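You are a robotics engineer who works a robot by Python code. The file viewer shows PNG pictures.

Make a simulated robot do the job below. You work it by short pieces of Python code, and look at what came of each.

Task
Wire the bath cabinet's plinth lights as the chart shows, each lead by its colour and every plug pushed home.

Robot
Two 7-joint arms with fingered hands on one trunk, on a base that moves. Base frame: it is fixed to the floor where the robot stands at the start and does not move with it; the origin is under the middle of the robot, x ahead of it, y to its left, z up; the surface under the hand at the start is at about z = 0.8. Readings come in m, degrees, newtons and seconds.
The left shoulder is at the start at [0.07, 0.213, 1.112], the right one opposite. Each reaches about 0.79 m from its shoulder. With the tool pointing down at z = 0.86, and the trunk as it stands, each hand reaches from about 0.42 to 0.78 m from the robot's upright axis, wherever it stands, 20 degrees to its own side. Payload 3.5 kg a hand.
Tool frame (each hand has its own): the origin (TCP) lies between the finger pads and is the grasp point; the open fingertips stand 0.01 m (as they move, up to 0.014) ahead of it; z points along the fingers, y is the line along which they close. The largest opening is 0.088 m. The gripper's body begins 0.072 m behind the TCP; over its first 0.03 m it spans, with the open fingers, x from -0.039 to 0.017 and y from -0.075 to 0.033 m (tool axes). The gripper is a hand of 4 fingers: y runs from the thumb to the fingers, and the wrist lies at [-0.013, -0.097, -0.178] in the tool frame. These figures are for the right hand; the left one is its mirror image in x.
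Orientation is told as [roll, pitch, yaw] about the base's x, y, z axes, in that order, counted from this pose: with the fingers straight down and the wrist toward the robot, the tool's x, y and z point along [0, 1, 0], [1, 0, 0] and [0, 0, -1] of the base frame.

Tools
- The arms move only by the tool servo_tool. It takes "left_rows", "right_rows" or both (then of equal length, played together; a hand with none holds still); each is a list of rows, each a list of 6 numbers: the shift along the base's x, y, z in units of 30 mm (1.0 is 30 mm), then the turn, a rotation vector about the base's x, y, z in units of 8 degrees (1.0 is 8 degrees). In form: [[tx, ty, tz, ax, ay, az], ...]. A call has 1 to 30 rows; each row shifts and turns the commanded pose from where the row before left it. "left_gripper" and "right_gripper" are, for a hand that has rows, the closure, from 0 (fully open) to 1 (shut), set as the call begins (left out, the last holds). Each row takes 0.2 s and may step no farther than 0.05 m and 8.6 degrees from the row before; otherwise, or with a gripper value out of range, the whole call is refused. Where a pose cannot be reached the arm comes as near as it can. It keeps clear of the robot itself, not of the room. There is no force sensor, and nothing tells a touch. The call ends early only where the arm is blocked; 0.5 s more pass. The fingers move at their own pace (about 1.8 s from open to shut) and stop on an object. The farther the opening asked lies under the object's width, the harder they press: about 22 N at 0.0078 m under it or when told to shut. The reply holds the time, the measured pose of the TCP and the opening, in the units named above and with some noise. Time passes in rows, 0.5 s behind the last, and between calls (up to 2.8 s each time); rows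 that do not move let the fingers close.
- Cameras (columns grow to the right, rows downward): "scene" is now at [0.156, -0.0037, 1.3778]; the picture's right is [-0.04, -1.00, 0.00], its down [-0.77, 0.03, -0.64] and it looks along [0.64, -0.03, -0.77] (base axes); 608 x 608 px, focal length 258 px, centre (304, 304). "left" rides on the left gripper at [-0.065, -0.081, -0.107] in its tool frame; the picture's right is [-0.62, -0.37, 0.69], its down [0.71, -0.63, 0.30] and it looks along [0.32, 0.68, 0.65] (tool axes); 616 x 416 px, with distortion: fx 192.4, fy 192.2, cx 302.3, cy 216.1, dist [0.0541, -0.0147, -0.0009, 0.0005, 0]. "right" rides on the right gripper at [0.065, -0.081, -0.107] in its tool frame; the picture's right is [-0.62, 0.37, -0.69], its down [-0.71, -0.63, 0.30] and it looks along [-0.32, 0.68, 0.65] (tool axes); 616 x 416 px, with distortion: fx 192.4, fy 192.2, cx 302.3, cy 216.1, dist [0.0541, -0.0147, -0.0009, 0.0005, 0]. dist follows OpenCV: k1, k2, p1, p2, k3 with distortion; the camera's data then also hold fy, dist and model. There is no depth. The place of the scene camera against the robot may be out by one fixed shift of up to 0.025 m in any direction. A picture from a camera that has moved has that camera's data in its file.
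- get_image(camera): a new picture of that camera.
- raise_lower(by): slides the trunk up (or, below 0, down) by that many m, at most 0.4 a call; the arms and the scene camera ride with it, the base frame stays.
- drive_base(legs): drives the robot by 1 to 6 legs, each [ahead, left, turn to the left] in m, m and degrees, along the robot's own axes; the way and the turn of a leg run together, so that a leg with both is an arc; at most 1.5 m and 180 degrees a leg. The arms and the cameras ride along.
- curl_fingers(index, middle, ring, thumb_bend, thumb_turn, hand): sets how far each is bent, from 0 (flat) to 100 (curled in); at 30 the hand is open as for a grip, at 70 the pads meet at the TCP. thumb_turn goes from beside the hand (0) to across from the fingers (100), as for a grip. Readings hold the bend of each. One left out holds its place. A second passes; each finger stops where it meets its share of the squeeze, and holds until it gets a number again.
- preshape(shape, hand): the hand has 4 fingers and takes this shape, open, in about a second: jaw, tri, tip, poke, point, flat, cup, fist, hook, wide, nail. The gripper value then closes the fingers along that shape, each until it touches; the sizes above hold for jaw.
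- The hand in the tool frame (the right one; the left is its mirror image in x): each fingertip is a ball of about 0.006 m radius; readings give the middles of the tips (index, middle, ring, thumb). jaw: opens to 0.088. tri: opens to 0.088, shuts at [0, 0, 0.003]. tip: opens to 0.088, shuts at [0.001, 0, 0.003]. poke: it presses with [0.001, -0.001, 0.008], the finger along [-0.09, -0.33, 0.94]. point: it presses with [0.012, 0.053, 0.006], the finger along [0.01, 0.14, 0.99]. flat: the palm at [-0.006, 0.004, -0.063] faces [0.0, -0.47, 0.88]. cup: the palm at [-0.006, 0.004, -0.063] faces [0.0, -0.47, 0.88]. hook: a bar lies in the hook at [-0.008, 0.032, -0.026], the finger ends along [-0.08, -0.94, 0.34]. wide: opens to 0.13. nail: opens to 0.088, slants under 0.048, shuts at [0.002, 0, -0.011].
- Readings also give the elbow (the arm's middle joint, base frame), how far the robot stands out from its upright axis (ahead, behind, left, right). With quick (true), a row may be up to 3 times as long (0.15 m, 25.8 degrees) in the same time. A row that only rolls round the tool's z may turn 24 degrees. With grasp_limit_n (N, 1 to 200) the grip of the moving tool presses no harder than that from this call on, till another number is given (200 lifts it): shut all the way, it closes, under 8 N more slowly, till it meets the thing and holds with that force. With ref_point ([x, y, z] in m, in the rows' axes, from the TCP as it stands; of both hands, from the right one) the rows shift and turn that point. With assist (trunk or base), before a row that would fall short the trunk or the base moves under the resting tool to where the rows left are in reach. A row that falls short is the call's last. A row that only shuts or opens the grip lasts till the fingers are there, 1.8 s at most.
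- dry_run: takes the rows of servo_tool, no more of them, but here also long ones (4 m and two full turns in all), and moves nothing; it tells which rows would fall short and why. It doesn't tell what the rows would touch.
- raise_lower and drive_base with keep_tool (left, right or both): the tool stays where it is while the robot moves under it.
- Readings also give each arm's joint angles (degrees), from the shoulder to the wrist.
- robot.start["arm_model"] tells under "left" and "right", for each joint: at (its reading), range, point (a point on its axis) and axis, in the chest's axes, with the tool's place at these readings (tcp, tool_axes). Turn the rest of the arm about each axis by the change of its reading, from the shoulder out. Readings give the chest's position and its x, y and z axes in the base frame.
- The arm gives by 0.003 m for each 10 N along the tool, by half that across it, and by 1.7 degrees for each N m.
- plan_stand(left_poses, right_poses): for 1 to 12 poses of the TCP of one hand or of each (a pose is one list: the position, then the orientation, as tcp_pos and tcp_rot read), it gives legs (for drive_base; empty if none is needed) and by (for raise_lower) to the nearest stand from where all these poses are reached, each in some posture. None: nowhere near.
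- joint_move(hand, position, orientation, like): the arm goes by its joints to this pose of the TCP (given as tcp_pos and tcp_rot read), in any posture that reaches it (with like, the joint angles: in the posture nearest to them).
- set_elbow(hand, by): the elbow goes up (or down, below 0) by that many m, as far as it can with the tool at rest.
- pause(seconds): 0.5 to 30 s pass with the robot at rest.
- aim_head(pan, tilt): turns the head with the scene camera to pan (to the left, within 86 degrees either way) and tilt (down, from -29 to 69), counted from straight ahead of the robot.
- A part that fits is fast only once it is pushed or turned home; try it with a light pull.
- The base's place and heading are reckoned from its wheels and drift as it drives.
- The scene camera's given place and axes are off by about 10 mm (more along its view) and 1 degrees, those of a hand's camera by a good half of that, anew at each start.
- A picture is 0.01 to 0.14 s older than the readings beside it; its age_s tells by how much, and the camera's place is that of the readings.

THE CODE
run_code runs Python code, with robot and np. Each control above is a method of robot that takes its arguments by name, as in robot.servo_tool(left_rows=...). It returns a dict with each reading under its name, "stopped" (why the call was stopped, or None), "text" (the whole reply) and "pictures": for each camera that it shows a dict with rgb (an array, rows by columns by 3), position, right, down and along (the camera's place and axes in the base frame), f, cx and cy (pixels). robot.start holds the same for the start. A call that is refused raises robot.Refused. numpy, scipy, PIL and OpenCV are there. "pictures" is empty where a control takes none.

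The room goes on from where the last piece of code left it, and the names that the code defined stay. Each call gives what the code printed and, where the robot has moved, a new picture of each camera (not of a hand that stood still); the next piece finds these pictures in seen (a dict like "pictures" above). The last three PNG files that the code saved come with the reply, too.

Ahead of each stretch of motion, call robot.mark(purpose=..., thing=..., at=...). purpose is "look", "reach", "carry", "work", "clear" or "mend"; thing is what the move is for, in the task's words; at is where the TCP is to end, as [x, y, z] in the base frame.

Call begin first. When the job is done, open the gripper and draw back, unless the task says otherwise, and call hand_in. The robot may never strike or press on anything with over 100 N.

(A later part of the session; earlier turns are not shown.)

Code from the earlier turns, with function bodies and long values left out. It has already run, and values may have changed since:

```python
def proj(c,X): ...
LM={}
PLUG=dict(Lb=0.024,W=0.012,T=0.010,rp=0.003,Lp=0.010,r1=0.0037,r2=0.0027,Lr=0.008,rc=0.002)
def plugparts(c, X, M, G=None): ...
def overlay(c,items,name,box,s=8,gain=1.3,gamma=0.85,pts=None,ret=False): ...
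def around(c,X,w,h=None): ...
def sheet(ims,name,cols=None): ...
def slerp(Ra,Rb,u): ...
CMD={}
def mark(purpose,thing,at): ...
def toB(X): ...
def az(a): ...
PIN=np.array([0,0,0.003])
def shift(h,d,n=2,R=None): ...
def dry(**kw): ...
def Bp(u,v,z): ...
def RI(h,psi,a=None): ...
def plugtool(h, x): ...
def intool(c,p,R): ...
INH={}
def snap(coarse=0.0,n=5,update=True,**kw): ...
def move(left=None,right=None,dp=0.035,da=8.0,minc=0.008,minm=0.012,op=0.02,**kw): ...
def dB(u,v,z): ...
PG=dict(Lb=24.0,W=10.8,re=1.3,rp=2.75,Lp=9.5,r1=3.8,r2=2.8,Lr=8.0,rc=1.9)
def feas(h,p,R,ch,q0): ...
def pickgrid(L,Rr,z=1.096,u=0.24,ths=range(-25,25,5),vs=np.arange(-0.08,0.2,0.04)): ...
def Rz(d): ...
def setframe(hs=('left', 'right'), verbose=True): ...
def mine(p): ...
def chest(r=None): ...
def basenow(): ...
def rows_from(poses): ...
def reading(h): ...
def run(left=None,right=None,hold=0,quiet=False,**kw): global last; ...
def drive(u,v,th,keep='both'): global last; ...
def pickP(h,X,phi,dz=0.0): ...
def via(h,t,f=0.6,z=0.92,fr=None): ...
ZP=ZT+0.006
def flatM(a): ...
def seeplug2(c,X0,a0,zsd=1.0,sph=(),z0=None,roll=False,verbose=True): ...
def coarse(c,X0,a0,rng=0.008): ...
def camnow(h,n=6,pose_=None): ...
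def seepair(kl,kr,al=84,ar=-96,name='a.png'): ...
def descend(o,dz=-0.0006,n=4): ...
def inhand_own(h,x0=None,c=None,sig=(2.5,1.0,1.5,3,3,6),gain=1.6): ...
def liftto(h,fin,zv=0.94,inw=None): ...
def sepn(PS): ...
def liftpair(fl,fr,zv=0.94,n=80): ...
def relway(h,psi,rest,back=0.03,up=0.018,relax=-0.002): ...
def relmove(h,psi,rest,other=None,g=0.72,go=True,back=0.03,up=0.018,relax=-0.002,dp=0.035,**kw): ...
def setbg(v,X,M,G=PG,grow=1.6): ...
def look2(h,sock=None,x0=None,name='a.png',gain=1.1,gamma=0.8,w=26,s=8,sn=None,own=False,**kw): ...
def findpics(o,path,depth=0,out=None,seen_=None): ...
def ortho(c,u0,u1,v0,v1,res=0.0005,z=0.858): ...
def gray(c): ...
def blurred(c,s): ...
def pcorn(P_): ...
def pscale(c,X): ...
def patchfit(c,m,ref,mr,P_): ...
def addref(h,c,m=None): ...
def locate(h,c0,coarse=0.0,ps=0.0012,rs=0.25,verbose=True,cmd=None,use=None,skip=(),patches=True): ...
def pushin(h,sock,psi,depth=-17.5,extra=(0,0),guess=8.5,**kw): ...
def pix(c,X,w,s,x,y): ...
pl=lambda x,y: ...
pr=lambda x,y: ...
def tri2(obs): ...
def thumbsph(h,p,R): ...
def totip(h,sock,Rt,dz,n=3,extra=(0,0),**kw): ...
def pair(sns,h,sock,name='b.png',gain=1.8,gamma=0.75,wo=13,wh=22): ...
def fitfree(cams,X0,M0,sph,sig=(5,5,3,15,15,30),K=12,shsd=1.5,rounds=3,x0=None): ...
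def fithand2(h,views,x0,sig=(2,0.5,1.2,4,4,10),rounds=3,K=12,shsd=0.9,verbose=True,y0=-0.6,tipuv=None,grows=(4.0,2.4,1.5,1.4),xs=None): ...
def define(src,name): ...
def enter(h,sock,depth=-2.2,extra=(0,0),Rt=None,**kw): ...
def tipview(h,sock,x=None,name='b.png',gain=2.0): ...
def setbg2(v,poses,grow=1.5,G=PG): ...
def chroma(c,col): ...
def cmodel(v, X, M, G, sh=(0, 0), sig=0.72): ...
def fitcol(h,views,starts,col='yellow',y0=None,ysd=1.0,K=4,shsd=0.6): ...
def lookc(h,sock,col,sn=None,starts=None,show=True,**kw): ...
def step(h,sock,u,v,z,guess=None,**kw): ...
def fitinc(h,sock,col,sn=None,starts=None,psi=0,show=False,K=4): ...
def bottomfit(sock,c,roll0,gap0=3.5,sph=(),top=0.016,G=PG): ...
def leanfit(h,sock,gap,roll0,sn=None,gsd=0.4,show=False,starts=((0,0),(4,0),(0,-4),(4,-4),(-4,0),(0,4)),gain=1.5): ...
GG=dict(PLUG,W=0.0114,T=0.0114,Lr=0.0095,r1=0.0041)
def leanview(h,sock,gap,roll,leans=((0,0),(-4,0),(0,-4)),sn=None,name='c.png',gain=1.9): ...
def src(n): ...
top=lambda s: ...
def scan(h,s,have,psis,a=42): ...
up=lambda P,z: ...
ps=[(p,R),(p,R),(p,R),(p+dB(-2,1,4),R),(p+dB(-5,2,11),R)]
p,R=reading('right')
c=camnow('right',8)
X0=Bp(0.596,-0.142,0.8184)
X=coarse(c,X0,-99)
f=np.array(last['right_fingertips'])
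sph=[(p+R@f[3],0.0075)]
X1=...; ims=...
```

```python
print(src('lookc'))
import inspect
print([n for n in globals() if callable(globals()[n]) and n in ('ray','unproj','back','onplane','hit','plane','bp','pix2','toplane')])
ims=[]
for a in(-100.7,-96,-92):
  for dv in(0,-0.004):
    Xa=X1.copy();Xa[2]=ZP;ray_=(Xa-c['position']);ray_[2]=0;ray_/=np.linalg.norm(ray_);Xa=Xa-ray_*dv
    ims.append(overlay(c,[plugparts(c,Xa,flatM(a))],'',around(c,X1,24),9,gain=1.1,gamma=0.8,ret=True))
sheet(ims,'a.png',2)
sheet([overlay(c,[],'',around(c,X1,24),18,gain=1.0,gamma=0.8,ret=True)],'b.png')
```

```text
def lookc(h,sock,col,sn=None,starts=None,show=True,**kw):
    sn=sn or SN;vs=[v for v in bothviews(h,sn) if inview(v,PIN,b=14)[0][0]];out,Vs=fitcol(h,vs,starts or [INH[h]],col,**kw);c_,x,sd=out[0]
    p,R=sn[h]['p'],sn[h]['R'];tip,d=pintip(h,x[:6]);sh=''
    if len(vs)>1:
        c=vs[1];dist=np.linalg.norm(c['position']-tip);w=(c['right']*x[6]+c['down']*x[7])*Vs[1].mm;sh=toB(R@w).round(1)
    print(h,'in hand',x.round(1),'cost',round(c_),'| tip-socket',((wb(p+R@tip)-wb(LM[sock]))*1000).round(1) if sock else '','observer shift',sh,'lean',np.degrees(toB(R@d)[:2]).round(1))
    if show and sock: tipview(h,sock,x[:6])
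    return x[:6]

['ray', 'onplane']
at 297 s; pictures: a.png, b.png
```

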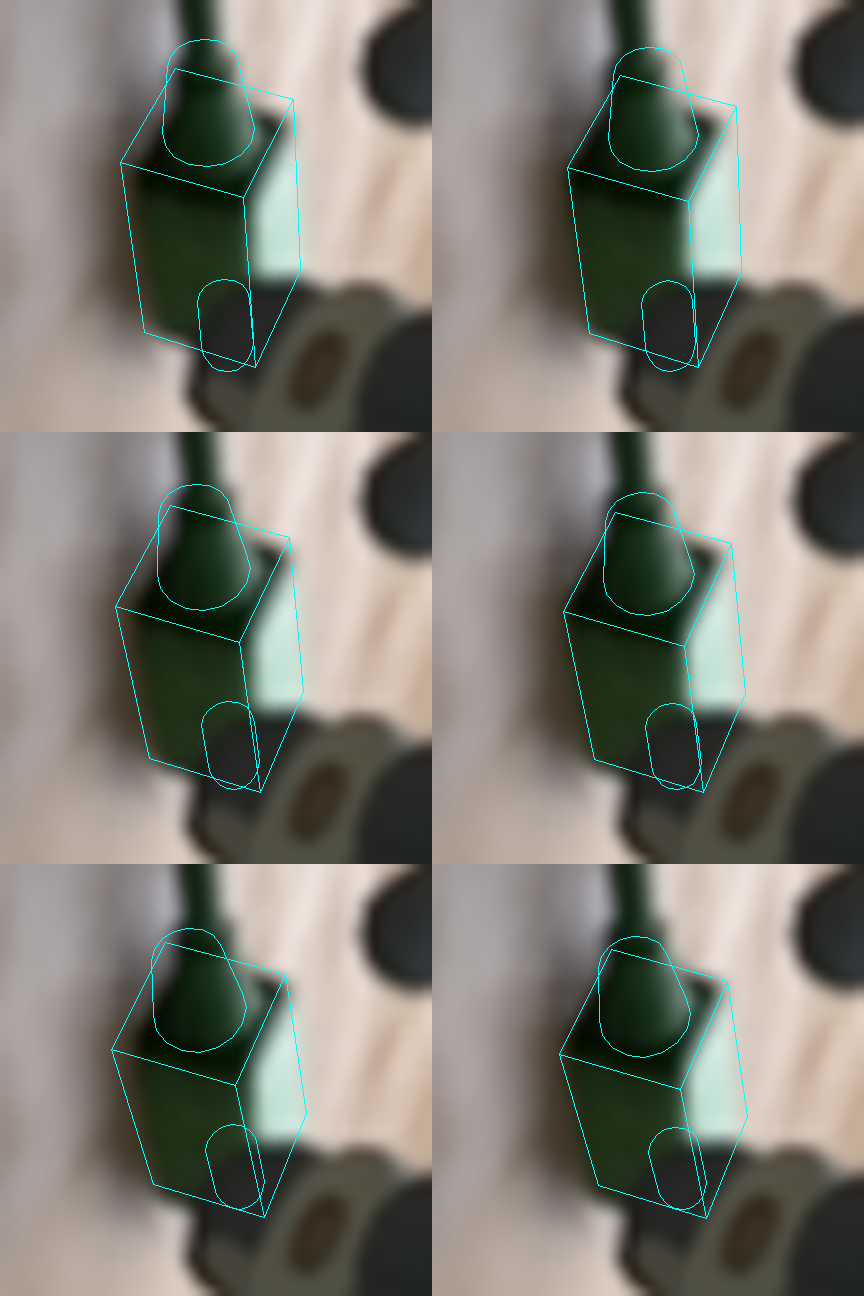

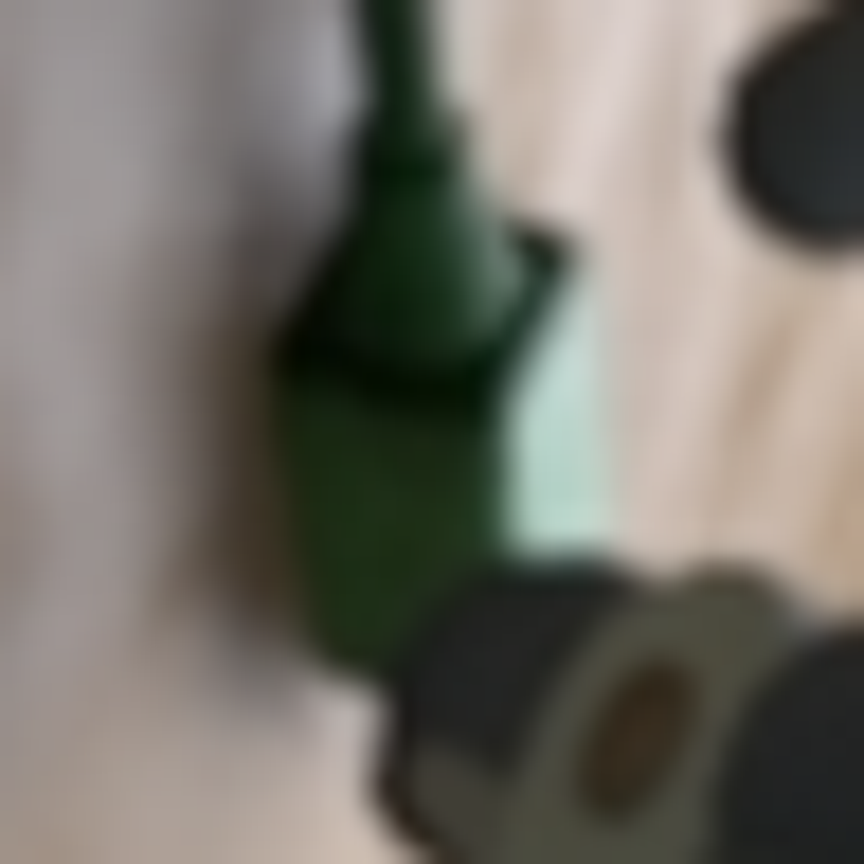

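```python
Xr=Bp(0.5957,-0.1417,0.8184);LM['gR']=Xr
o2={'right':(Xr,-100.5)}
PS=descend(o2,dz=0.0001)
print(dry(**PS))
mark('reach','green lead, plug for DIMMER',PS['right'][-1][0])
run(**PS,only='right')
expect(o2)
```

```text
right go [ -0.2  -1.6 -12.4]
every row is in reach
True
left cmd B [0.5811 0.2892 0.8198] read-cmd [0.6 1.6 1.1] rot [ 0.  -0.2 -0. ] tips [[-0.8, 8.8, 3.1], [1.7, -10.1, 3.0]] q [116, -9, 24, 110, 70, 12, 19]
right cmd B [ 0.5961 -0.1347  0.8207] read-cmd [ 0.3 -0.4  1.3] rot [0.  0.1 0.4] tips [[-0.1, 15.1, 2.8], [-0.1, -17.0, 3.1]] q [112, -13, 30, 90, 64, 18, -9]
t 297.6
right read-cmd B [ 0.3 -0.4  1.3]
at 298 s; pictures: scene, right, a.png
```

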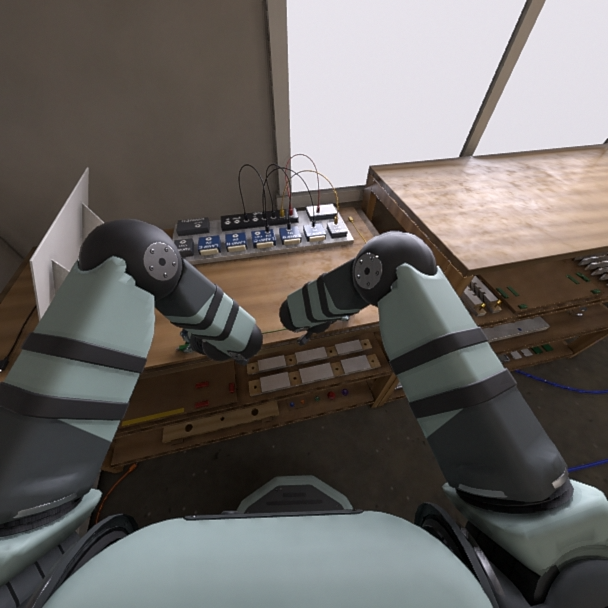

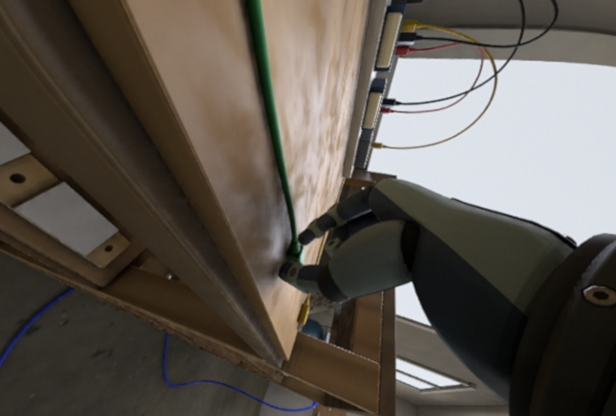

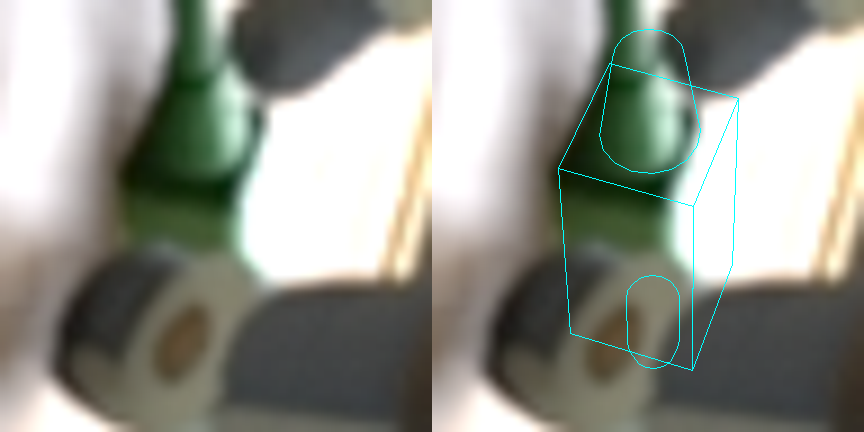

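```python
p,R=reading('right');c=camnow('right',8,pose_=(p,R))
f=np.array(last['right_fingertips'])
sph=[(p+R@(f[3]+np.array(d)),r_) for d,r_ in(([0,0,0],.0075),([0,-.003,-.006],.0085),([0,-.005,-.012],.0095))]+[(p+R@f[0],0.0065)]
X2,a2,v=seeplug2(c,Xr,-100.5,zsd=0.05,sph=sph);ims=v.show(gain=1.3)
ims.append(overlay(c,[plugparts(c,X2,flatM(a2))],'',around(c,X2,24),9,gain=1.3,gamma=0.8,ret=True))
ims.append(overlay(c,[plugparts(c,Xr,flatM(-100.5))],'',around(c,X2,24),9,gain=1.3,gamma=0.8,ret=True))
sheet(ims,'a.png',4)
for Xk in(X2,Xr):
    d=Xk-(p+R@PIN);print('b',round(d@az(-100.5)*1000,1),'y',round(d@R[:,1]*1000,1),'dz',round(d[2]*1000,1))
```

```text
plug B [ 0.5948 -0.1402  0.8184] moved [-0.7  1.6  0. ] az -101.4 sd [0.08 0.09 0.01 0.21] roll 0.0 cost/px 1.98
b 3.1 y -1.4 dz -1.4
b 4.6 y -0.5 dz -1.4
at 298 s; pictures: a.png
```

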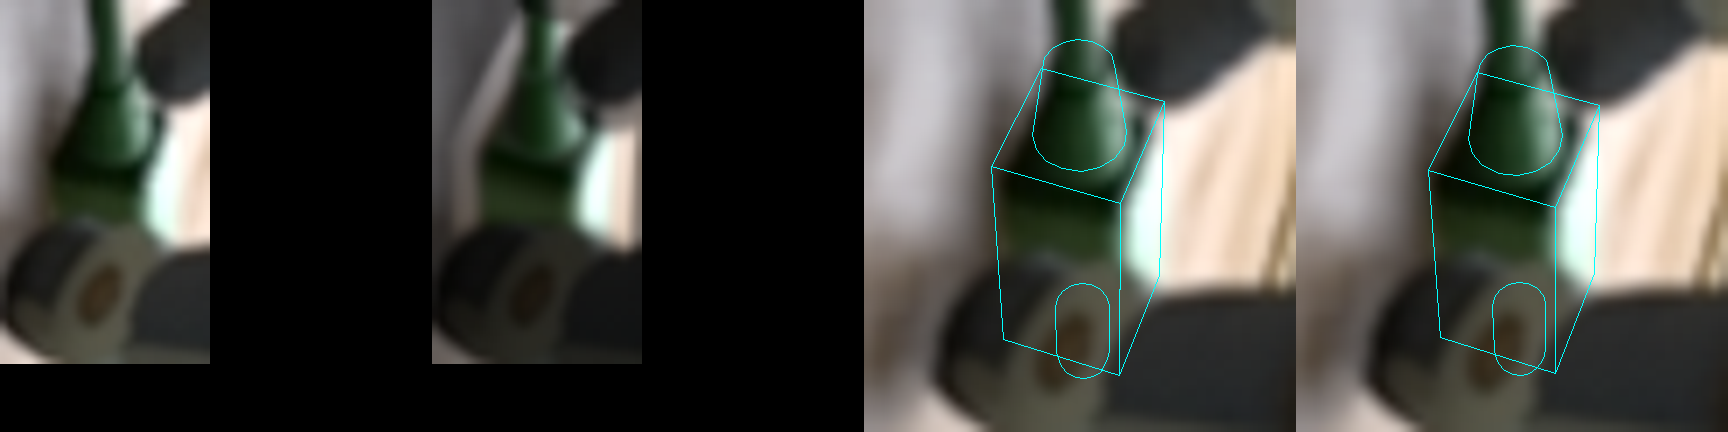

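```python
d=-az(-100.5)*0.0018+dB(-0.5,0,0.8)
run(right=shift('right',d,1),only='right',quiet=True)
run(hold=3,only='right',right_gripper=1,grasp_limit_n=10)
p,R=reading('right');CMD['right']=(CMD['right'][0],CMD['right'][1])
x,im=inhand_own('right');c=camnow('right')
sheet([overlay(c,[],'',around(c,p,30),9,gain=1.5,gamma=0.8,ret=True),im],'a.png')
```

```text
t 298.3
left cmd B [0.5811 0.2892 0.8198] read-cmd [0.6 1.6 1.1] rot [ 0.  -0.2 -0. ] tips [[-0.8, 8.8, 3.1], [1.7, -10.1, 3.0]] q [116, -9, 24, 110, 70, 12, 19]
right cmd B [ 0.5957 -0.1329  0.8215] read-cmd [0.3 0.2 1.1] rot [0.  0.  0.3] tips [[0.8, 9.1, 3.6], [0.2, -9.4, 2.0]] q [112, -13, 30, 90, 64, 18, -9]
t 300.0
right [ 5.1 -1.2  1.  39.6 -0.5  9.8] -235
at 300 s; pictures: scene, right, a.png
```

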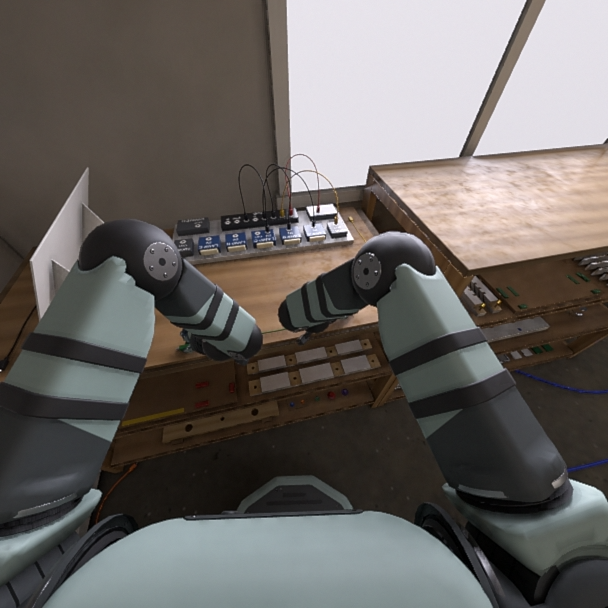

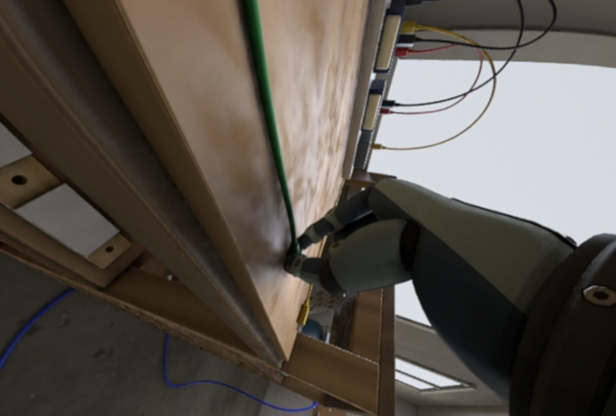

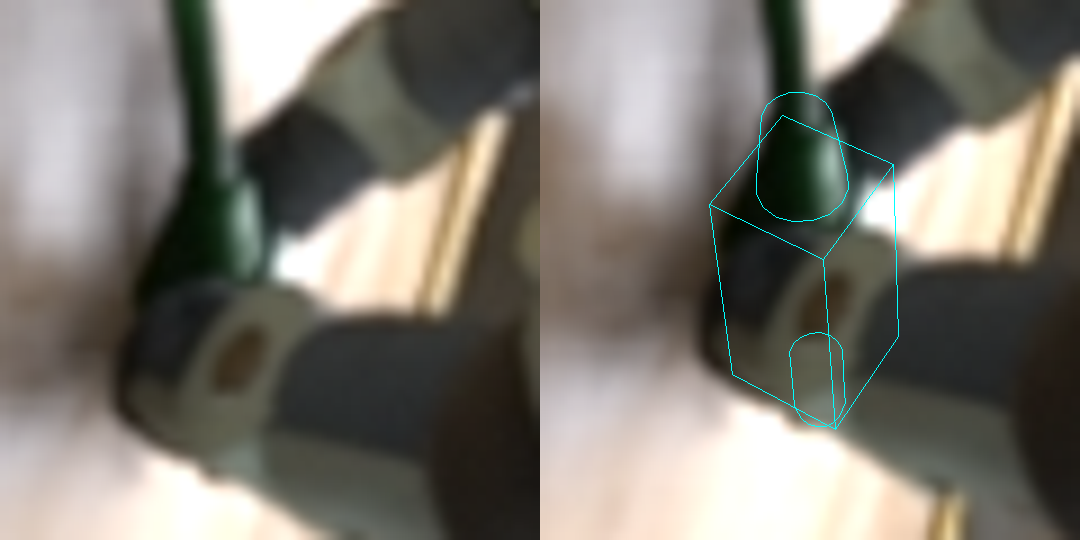

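```python
ims=[]
for h in('right','left'):
    c=camnow(h,8);v=intool(c,*CMD[h]);f=np.array(last[h+'_fingertips'])
    th=np.linspace(0,2*np.pi,40)
    def circ(q,r): 
        return proj(v,q+r*(np.outer(np.cos(th),v['right'])+np.outer(np.sin(th),v['down'])))
    b_=around(v,PIN,24)
    ims.append(overlay(v,[],'',b_,9,gain=1.8,gamma=0.7,ret=True))
    for b in(3,6,9):
        X,M=plugtool(h,[b,-0.3,1,42,0,0])
        ims.append(overlay(v,[plugparts(v,X,M,GG),circ(f[3],0.006),circ(f[0],0.006)],'',b_,9,gain=1.8,gamma=0.7,ret=True))
sheet(ims,'a.png',4)
```

```text
at 300 s; pictures: a.png
```

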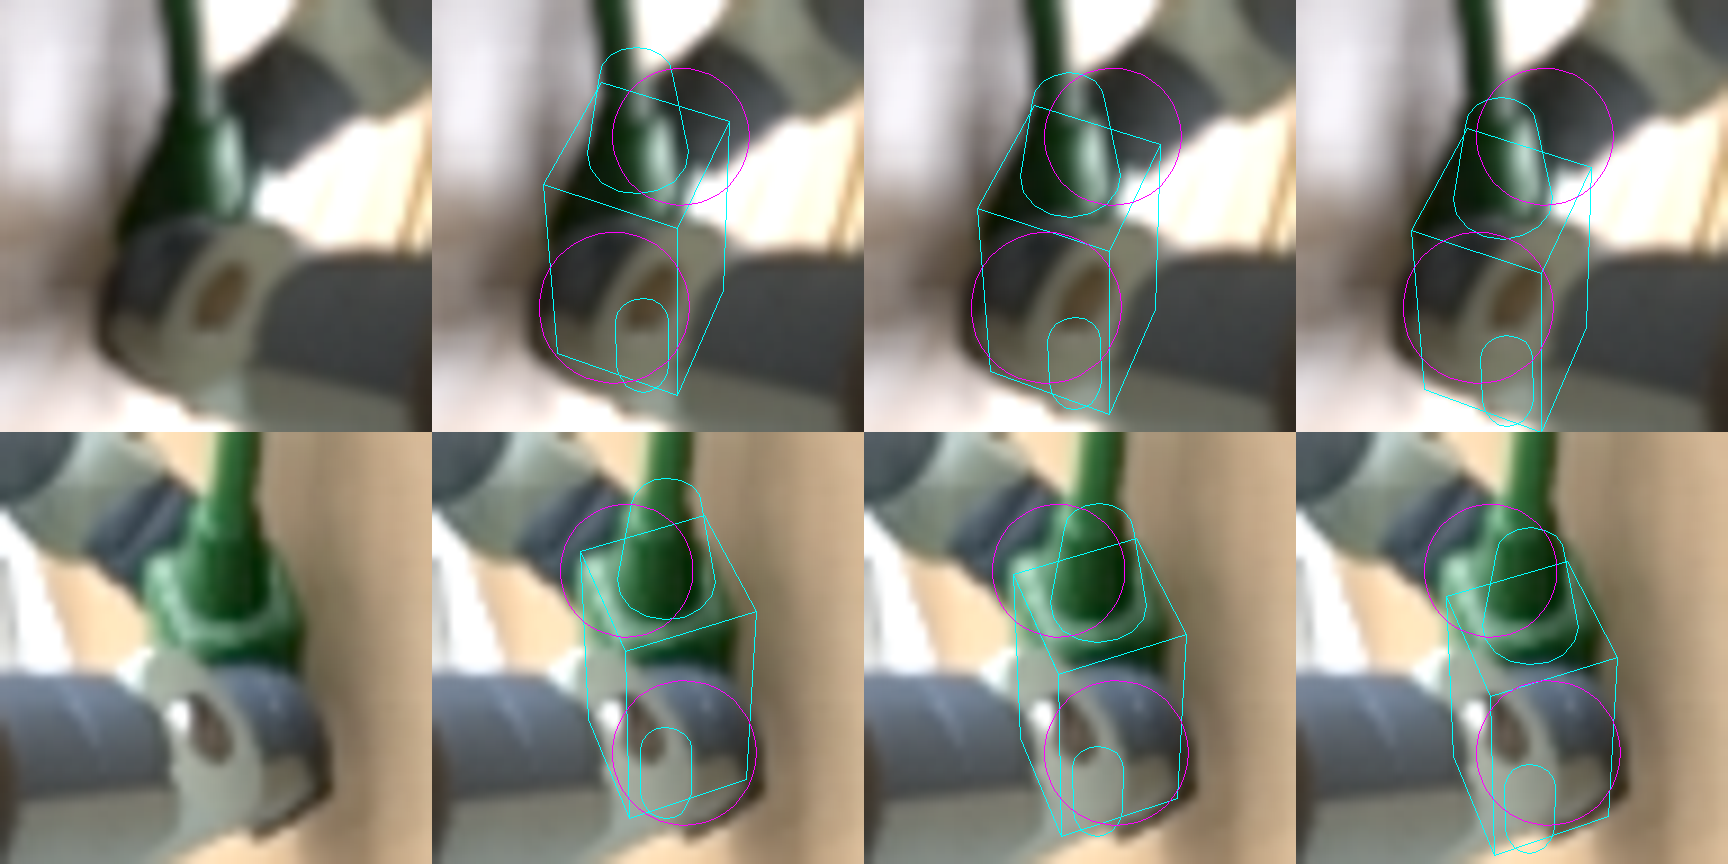

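```python
p,R=CMD['right'];d=az(-100.5)*0.003+dB(0,0,-0.4)
run(right=[(p,R),(p,R),(p,R),(p+d*0.5,R),(p+d,R)],only='right',quiet=True,right_gripper=0.83)
run(hold=3,only='right',right_gripper=1,grasp_limit_n=10)
def bview(hs=('right','left'),bs=(3,6,9),y=-0.3,n=1):
    ims=[]
    for h in hs:
        c=camnow(h,8);v=intool(c,*CMD[h]);b_=around(v,PIN,24)
        ims.append(overlay(v,[],'',b_,9,gain=1.8,gamma=0.7,ret=True))
        for b in bs:
            X,M=plugtool(h,[b,y,n,42,0,0]);ims.append(overlay(v,[plugparts(v,X,M,GG)],'',b_,9,gain=1.8,gamma=0.7,ret=True))
    sheet(ims,'a.png',1+len(bs))
bview(('right',))
```

```text
t 302.1
left cmd B [0.5811 0.2892 0.8198] read-cmd [0.7 1.6 1.1] rot [ 0.  -0.2 -0. ] tips [[-0.8, 8.8, 3.1], [1.7, -10.1, 3.0]] q [116, -9, 24, 110, 70, 12, 19]
right cmd B [ 0.5955 -0.1359  0.8211] read-cmd [ 0.4 -0.2  1.8] rot [0.  0.1 0.3] tips [[0.9, 9.1, 3.2], [0.2, -10.4, 2.2]] q [112, -13, 30, 90, 63, 18, -9]
t 303.6
at 304 s; pictures: scene, right, a.png
```

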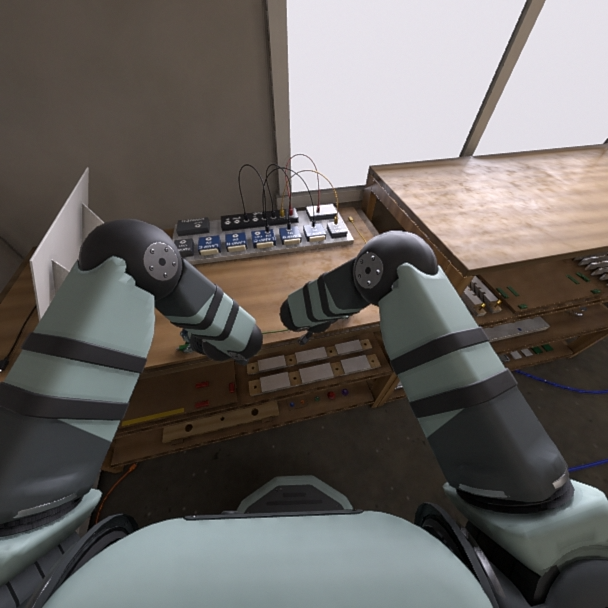

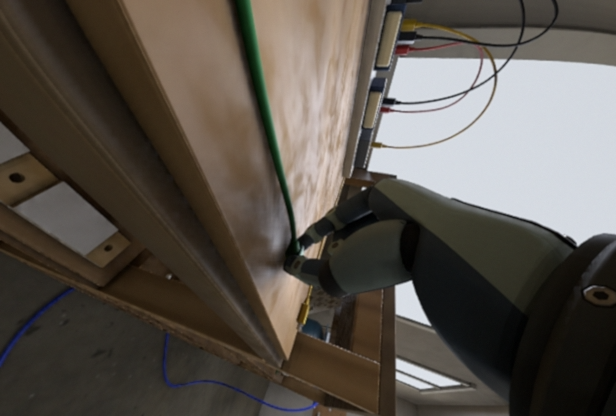

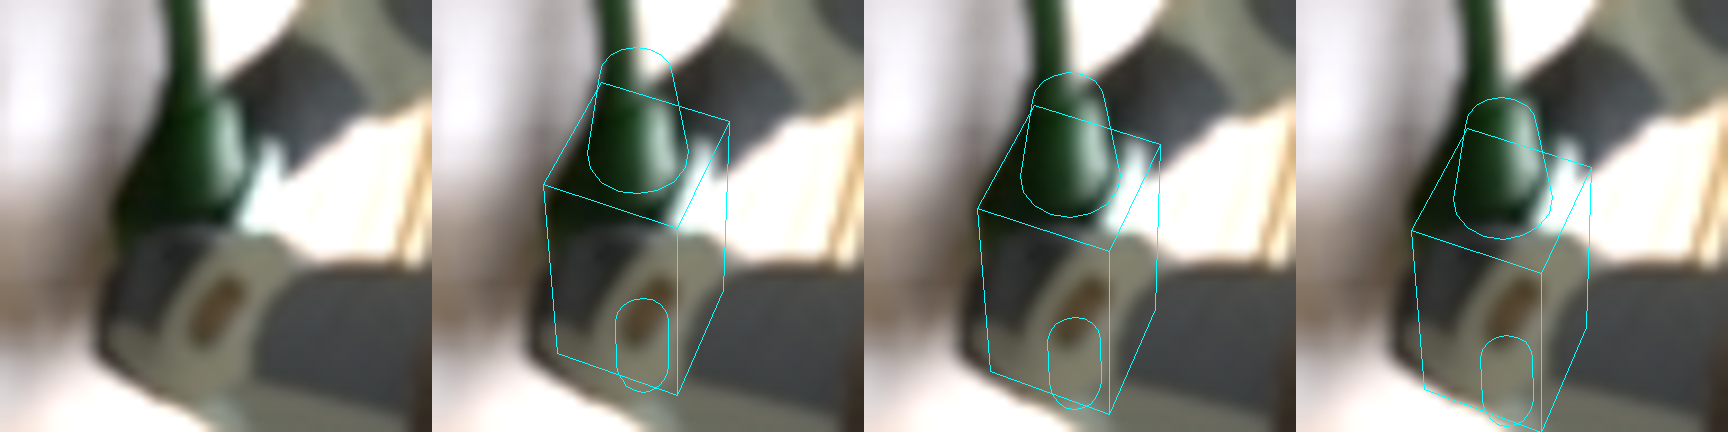

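```python
INH['right']=np.array([5,-0.5,1.5,42,0,0.]);INH['left']=np.array([4,0.3,0.5,42,0,0.])
goal=(0.24,0.14,-21,1.1)
FL=(Bp(0.99,0.19,0.925),RI('left',-62));FR_=(Bp(0.885,0.02,0.91),RI('right',64))
fl=carried(FL,goal);fr=carried(FR_,goal)
mark('carry','green lead to hub DIM',FL[0])
ok=move(**liftpair(fl,fr),op=0.012)
if ok: ride(goal)
bview()
```

```text
left rows 14 ikerr [0.    0.001] clear (0.026, 'table', 3, 1) end (0.076, 'chart', 22) q [121, 42, 29, 88, 13, 20, 19] min [116, -9, 24, 88, 13, 12, 17] max [138, 42, 29, 120, 70, 23, 24]
right rows 14 ikerr [0.    0.001] clear (0.027, 'table', 3, 1) end (0.087, 'table', 7) q [101, 6, 58, 71, 14, 10, 3] min [101, -13, 29, 71, 14, 8, -10] max [125, 15, 58, 99, 64, 18, 4]
left cables (0.313, 'Ci', 1, 14)
right cables (0.231, 'Ci', 4, 14)
mutual (0.007, 0)
every row is in reach
left cmd B [0.7971 0.3004 0.925 ] read-cmd [1.3 1.2 1.3] rot [-0.3 -0.   0.2] tips [[-0.4, 8.2, 5.0], [2.0, -10.8, 3.0]] q [123, 42, 30, 89, 14, 20, 19]
right cmd B [0.7219 0.1153 0.91  ] read-cmd [1.7 1.5 1.8] rot [ 0.1  0.1 -0. ] tips [[0.9, 9.1, 3.2], [0.2, -10.4, 2.2]] q [103, 6, 58, 72, 14, 10, 5]
t 307.6
 ride left (0.066, 'mods', 7, np.float64(0.75)) (0.107, 'Ci', 0) end B [0.983 0.186 0.934]
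 ride right (0.06, 'mods', 0, np.float64(1.0)) (0.076, 'Ci', 0) end B [0.879 0.018 0.919]
at 308 s; pictures: scene, right, left, a.png
```

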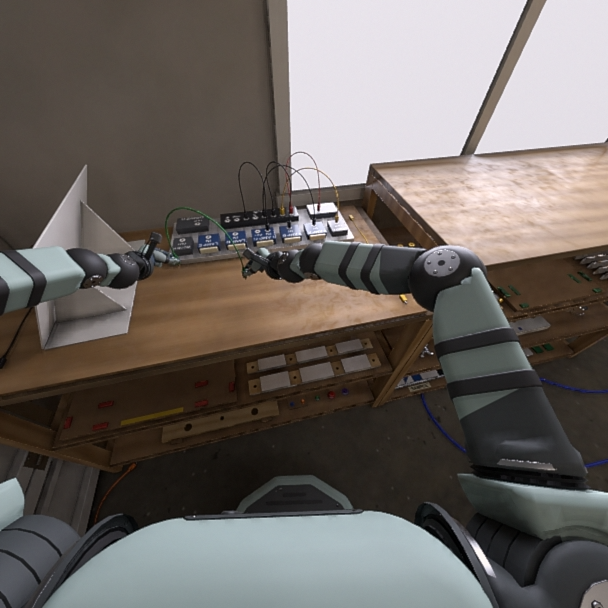

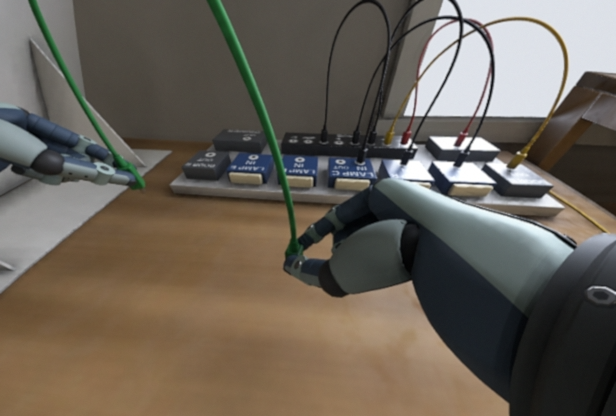

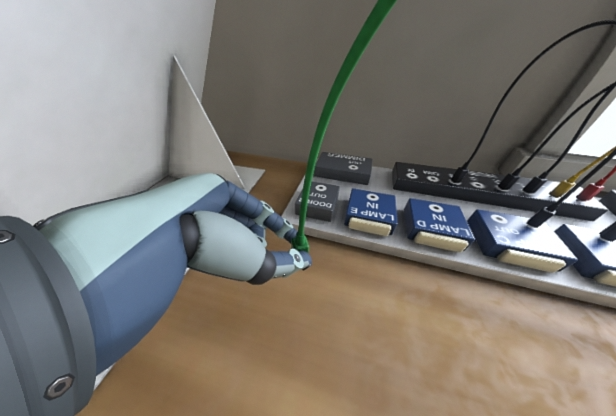

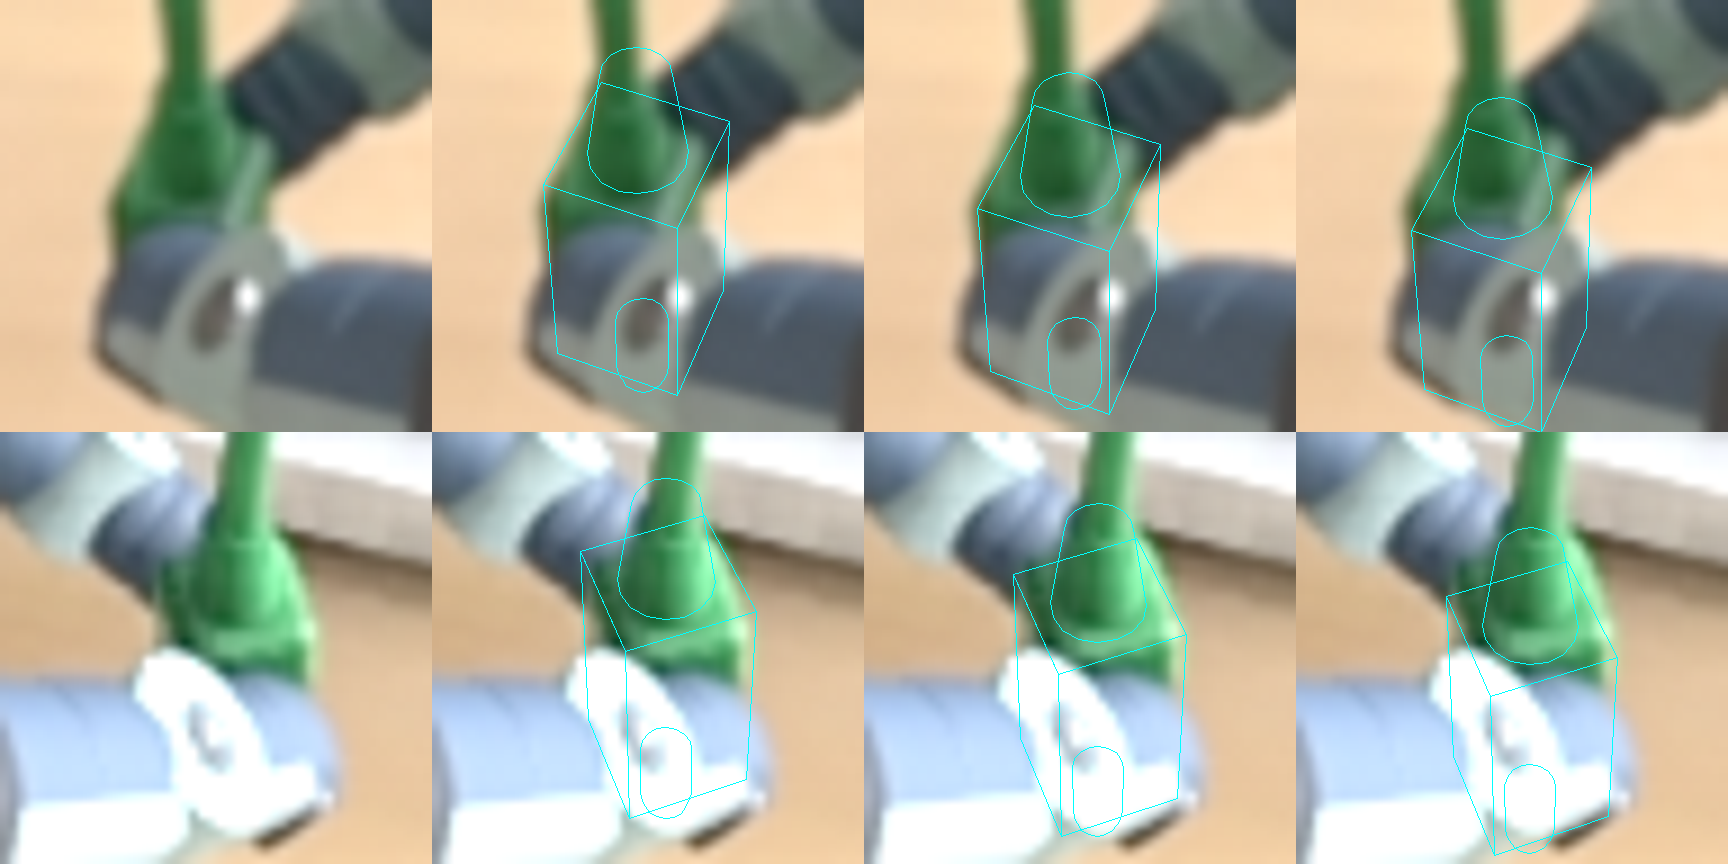

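```python
drive(*goal[:3],keep=None)
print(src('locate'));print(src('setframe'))
sn=snap(0.012,n=6,ps=0.006,rs=0.8)
for h in sn: print(h,toB(sn[h]['p']).round(4),len(sn[h]['rings']))
```

```text
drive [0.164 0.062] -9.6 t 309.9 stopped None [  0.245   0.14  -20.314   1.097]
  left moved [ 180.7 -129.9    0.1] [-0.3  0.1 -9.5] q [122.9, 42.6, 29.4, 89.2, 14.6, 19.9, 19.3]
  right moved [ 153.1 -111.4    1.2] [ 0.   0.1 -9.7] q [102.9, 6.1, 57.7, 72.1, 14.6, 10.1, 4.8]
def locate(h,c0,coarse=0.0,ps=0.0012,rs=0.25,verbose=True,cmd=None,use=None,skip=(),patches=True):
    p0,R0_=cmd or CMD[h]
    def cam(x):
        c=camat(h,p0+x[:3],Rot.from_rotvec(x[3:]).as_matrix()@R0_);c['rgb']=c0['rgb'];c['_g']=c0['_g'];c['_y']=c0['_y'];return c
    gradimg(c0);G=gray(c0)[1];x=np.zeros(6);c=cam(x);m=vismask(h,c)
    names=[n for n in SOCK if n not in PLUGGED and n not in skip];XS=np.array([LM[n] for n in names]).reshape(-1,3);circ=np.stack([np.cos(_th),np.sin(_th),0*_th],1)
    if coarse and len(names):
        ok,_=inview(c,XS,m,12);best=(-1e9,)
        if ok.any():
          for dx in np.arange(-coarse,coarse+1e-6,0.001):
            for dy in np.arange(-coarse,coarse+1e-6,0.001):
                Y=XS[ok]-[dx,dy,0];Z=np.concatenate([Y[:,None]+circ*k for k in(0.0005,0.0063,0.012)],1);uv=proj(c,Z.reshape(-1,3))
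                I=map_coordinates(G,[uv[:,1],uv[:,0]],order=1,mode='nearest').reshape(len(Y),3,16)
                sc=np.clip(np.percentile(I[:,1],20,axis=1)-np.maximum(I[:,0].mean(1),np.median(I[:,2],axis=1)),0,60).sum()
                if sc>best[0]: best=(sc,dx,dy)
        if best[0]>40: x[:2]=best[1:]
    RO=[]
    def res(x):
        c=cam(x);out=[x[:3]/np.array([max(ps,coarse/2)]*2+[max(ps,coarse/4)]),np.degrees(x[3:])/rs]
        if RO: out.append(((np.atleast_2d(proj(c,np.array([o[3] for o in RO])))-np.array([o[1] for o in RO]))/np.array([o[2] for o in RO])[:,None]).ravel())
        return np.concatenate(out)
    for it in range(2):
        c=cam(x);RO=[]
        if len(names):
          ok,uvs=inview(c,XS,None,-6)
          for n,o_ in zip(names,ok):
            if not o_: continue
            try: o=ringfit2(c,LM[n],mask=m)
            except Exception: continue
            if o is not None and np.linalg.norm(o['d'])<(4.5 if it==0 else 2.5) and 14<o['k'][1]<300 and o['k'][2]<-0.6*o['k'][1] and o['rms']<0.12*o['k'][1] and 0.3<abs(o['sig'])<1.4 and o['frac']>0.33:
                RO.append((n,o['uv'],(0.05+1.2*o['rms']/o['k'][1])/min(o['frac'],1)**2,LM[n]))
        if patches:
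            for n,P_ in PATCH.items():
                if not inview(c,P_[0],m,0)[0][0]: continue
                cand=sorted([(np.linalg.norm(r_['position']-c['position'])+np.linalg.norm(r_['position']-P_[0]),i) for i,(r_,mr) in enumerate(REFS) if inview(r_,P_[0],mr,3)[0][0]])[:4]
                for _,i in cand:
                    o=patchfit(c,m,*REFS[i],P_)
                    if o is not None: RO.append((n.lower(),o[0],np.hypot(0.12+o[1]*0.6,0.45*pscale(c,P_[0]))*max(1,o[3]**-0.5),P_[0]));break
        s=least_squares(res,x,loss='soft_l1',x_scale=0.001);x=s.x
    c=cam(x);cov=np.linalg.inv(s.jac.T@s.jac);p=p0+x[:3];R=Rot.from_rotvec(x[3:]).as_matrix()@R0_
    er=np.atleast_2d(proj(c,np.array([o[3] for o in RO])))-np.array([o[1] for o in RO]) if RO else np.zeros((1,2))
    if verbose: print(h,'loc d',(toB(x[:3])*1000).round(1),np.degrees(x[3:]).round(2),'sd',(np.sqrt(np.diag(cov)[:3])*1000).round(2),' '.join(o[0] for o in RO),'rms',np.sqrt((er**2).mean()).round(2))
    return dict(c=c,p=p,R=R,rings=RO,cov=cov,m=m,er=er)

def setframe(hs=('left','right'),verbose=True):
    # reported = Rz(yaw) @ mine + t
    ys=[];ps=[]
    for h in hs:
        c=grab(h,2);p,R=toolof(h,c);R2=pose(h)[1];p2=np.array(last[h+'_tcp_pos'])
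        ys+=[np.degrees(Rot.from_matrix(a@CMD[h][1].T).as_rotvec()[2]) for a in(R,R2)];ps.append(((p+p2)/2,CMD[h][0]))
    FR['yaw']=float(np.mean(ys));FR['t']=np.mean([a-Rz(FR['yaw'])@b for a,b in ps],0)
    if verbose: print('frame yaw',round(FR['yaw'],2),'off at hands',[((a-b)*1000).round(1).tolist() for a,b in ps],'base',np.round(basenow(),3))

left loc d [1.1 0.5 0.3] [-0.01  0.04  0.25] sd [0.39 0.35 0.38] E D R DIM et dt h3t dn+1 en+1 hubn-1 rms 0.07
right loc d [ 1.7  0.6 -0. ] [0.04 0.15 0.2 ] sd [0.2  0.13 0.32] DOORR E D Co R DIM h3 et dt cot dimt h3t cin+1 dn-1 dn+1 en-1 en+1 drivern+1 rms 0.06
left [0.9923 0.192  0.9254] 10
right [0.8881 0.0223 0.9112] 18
at 310 s; pictures: scene, right, left
```

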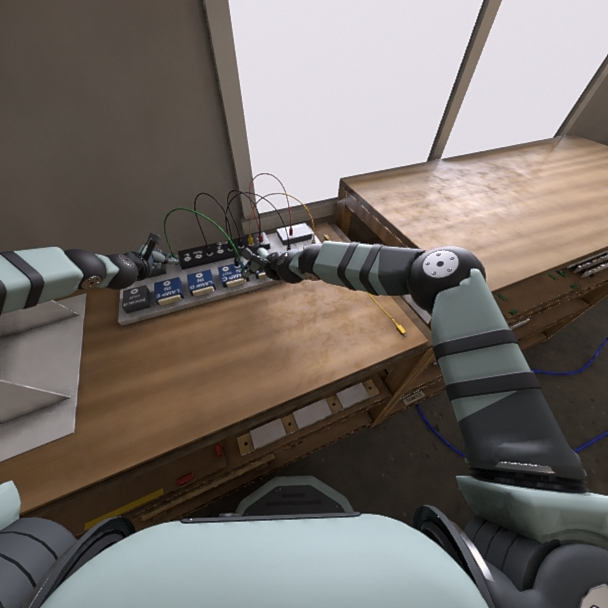

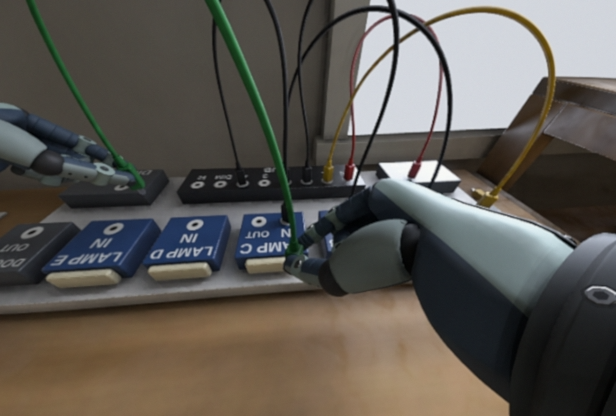

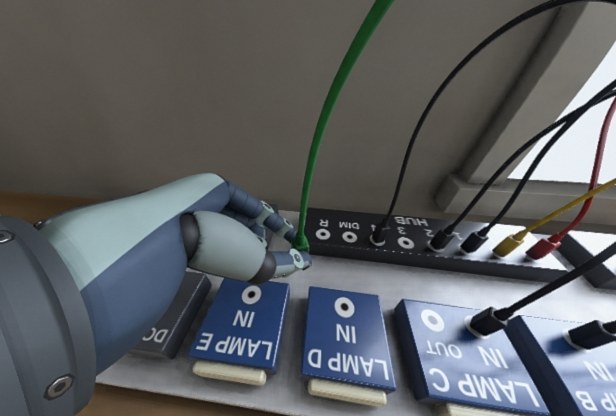

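```python
setframe()
x,xe=lookm('left','DIM',gain=1.5,y0=-0.3)
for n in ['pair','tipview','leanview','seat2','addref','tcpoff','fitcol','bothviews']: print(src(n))
```

```text
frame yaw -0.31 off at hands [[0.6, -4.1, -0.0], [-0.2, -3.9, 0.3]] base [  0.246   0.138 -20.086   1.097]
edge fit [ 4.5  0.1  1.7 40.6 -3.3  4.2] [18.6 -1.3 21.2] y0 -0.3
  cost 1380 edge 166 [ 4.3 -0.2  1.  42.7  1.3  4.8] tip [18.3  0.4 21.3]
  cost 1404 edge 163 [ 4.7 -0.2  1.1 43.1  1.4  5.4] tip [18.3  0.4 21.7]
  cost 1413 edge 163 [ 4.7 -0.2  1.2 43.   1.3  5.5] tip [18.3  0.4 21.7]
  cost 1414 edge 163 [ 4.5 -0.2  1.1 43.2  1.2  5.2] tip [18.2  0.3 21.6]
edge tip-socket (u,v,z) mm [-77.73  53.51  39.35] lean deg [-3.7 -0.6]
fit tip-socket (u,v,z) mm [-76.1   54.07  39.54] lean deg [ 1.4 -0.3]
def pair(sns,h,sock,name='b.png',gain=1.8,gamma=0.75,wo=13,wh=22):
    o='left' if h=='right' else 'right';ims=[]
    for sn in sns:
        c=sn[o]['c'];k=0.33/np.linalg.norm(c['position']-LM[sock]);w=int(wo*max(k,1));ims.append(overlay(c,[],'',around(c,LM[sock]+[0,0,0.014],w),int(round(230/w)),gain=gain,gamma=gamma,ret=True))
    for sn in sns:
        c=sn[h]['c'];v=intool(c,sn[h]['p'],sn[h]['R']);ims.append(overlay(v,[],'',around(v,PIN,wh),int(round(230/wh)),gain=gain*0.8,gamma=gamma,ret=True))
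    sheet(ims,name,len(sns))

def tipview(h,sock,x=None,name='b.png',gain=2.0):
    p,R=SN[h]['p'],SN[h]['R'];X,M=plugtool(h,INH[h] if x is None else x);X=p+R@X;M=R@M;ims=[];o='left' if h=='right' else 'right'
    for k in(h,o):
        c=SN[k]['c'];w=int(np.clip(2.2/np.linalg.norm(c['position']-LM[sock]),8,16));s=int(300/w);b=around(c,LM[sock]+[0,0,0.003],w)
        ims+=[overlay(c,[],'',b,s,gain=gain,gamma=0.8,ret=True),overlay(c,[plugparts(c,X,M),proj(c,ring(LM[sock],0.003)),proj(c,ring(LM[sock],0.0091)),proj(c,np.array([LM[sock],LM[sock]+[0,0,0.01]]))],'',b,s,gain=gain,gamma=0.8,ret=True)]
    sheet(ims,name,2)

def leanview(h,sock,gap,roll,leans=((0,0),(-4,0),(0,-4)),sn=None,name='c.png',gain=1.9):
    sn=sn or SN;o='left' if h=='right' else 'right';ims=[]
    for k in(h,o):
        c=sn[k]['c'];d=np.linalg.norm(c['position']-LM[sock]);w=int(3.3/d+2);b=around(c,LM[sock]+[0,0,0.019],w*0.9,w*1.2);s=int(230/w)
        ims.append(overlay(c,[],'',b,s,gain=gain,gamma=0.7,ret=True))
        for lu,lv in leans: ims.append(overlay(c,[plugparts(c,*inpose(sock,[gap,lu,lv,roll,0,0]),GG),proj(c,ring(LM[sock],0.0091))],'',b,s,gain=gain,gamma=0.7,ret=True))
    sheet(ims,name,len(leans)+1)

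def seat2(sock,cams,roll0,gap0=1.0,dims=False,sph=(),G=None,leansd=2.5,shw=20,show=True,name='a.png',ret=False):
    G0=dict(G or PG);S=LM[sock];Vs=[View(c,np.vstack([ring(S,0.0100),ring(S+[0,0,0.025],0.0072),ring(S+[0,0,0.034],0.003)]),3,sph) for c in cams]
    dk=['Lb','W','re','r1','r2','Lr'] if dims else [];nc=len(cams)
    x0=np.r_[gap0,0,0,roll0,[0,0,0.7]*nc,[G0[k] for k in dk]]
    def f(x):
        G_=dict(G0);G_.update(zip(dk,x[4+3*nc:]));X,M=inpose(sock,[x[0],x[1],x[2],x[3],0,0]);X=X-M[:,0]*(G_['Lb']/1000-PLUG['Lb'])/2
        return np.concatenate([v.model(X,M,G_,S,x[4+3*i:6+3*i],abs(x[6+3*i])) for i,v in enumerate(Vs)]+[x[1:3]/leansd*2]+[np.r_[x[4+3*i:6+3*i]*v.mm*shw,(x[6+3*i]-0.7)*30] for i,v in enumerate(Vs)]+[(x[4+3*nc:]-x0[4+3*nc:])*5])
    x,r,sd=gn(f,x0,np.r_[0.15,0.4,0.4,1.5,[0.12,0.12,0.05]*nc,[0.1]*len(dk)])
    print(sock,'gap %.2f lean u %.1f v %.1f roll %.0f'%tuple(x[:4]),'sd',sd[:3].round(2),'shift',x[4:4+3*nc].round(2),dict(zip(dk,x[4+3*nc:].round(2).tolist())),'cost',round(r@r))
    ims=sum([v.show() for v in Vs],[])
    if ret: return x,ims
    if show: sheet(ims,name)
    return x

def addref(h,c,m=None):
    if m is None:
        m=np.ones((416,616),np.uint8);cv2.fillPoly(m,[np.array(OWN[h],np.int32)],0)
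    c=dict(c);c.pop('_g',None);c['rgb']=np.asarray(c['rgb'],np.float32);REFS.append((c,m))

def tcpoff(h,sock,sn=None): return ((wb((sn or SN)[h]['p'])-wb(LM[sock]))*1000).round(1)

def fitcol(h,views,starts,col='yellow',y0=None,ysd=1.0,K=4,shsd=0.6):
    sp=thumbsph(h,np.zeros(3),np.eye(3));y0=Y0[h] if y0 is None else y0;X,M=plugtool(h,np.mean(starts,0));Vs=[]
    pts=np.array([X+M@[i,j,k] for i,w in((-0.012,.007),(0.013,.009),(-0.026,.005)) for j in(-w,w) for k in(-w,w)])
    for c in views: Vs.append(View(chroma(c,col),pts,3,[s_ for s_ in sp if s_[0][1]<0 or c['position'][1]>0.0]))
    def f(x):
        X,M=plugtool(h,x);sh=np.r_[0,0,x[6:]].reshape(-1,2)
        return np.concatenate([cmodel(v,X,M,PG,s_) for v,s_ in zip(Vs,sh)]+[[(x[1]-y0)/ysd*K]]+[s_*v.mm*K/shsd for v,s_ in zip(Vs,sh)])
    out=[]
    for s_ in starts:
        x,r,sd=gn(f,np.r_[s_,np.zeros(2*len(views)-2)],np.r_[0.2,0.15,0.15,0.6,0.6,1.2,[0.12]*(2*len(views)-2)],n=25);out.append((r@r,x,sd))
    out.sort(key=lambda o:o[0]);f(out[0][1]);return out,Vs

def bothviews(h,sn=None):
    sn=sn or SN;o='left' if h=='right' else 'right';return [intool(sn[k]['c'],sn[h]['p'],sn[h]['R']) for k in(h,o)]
at 310 s; pictures: a.png
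```

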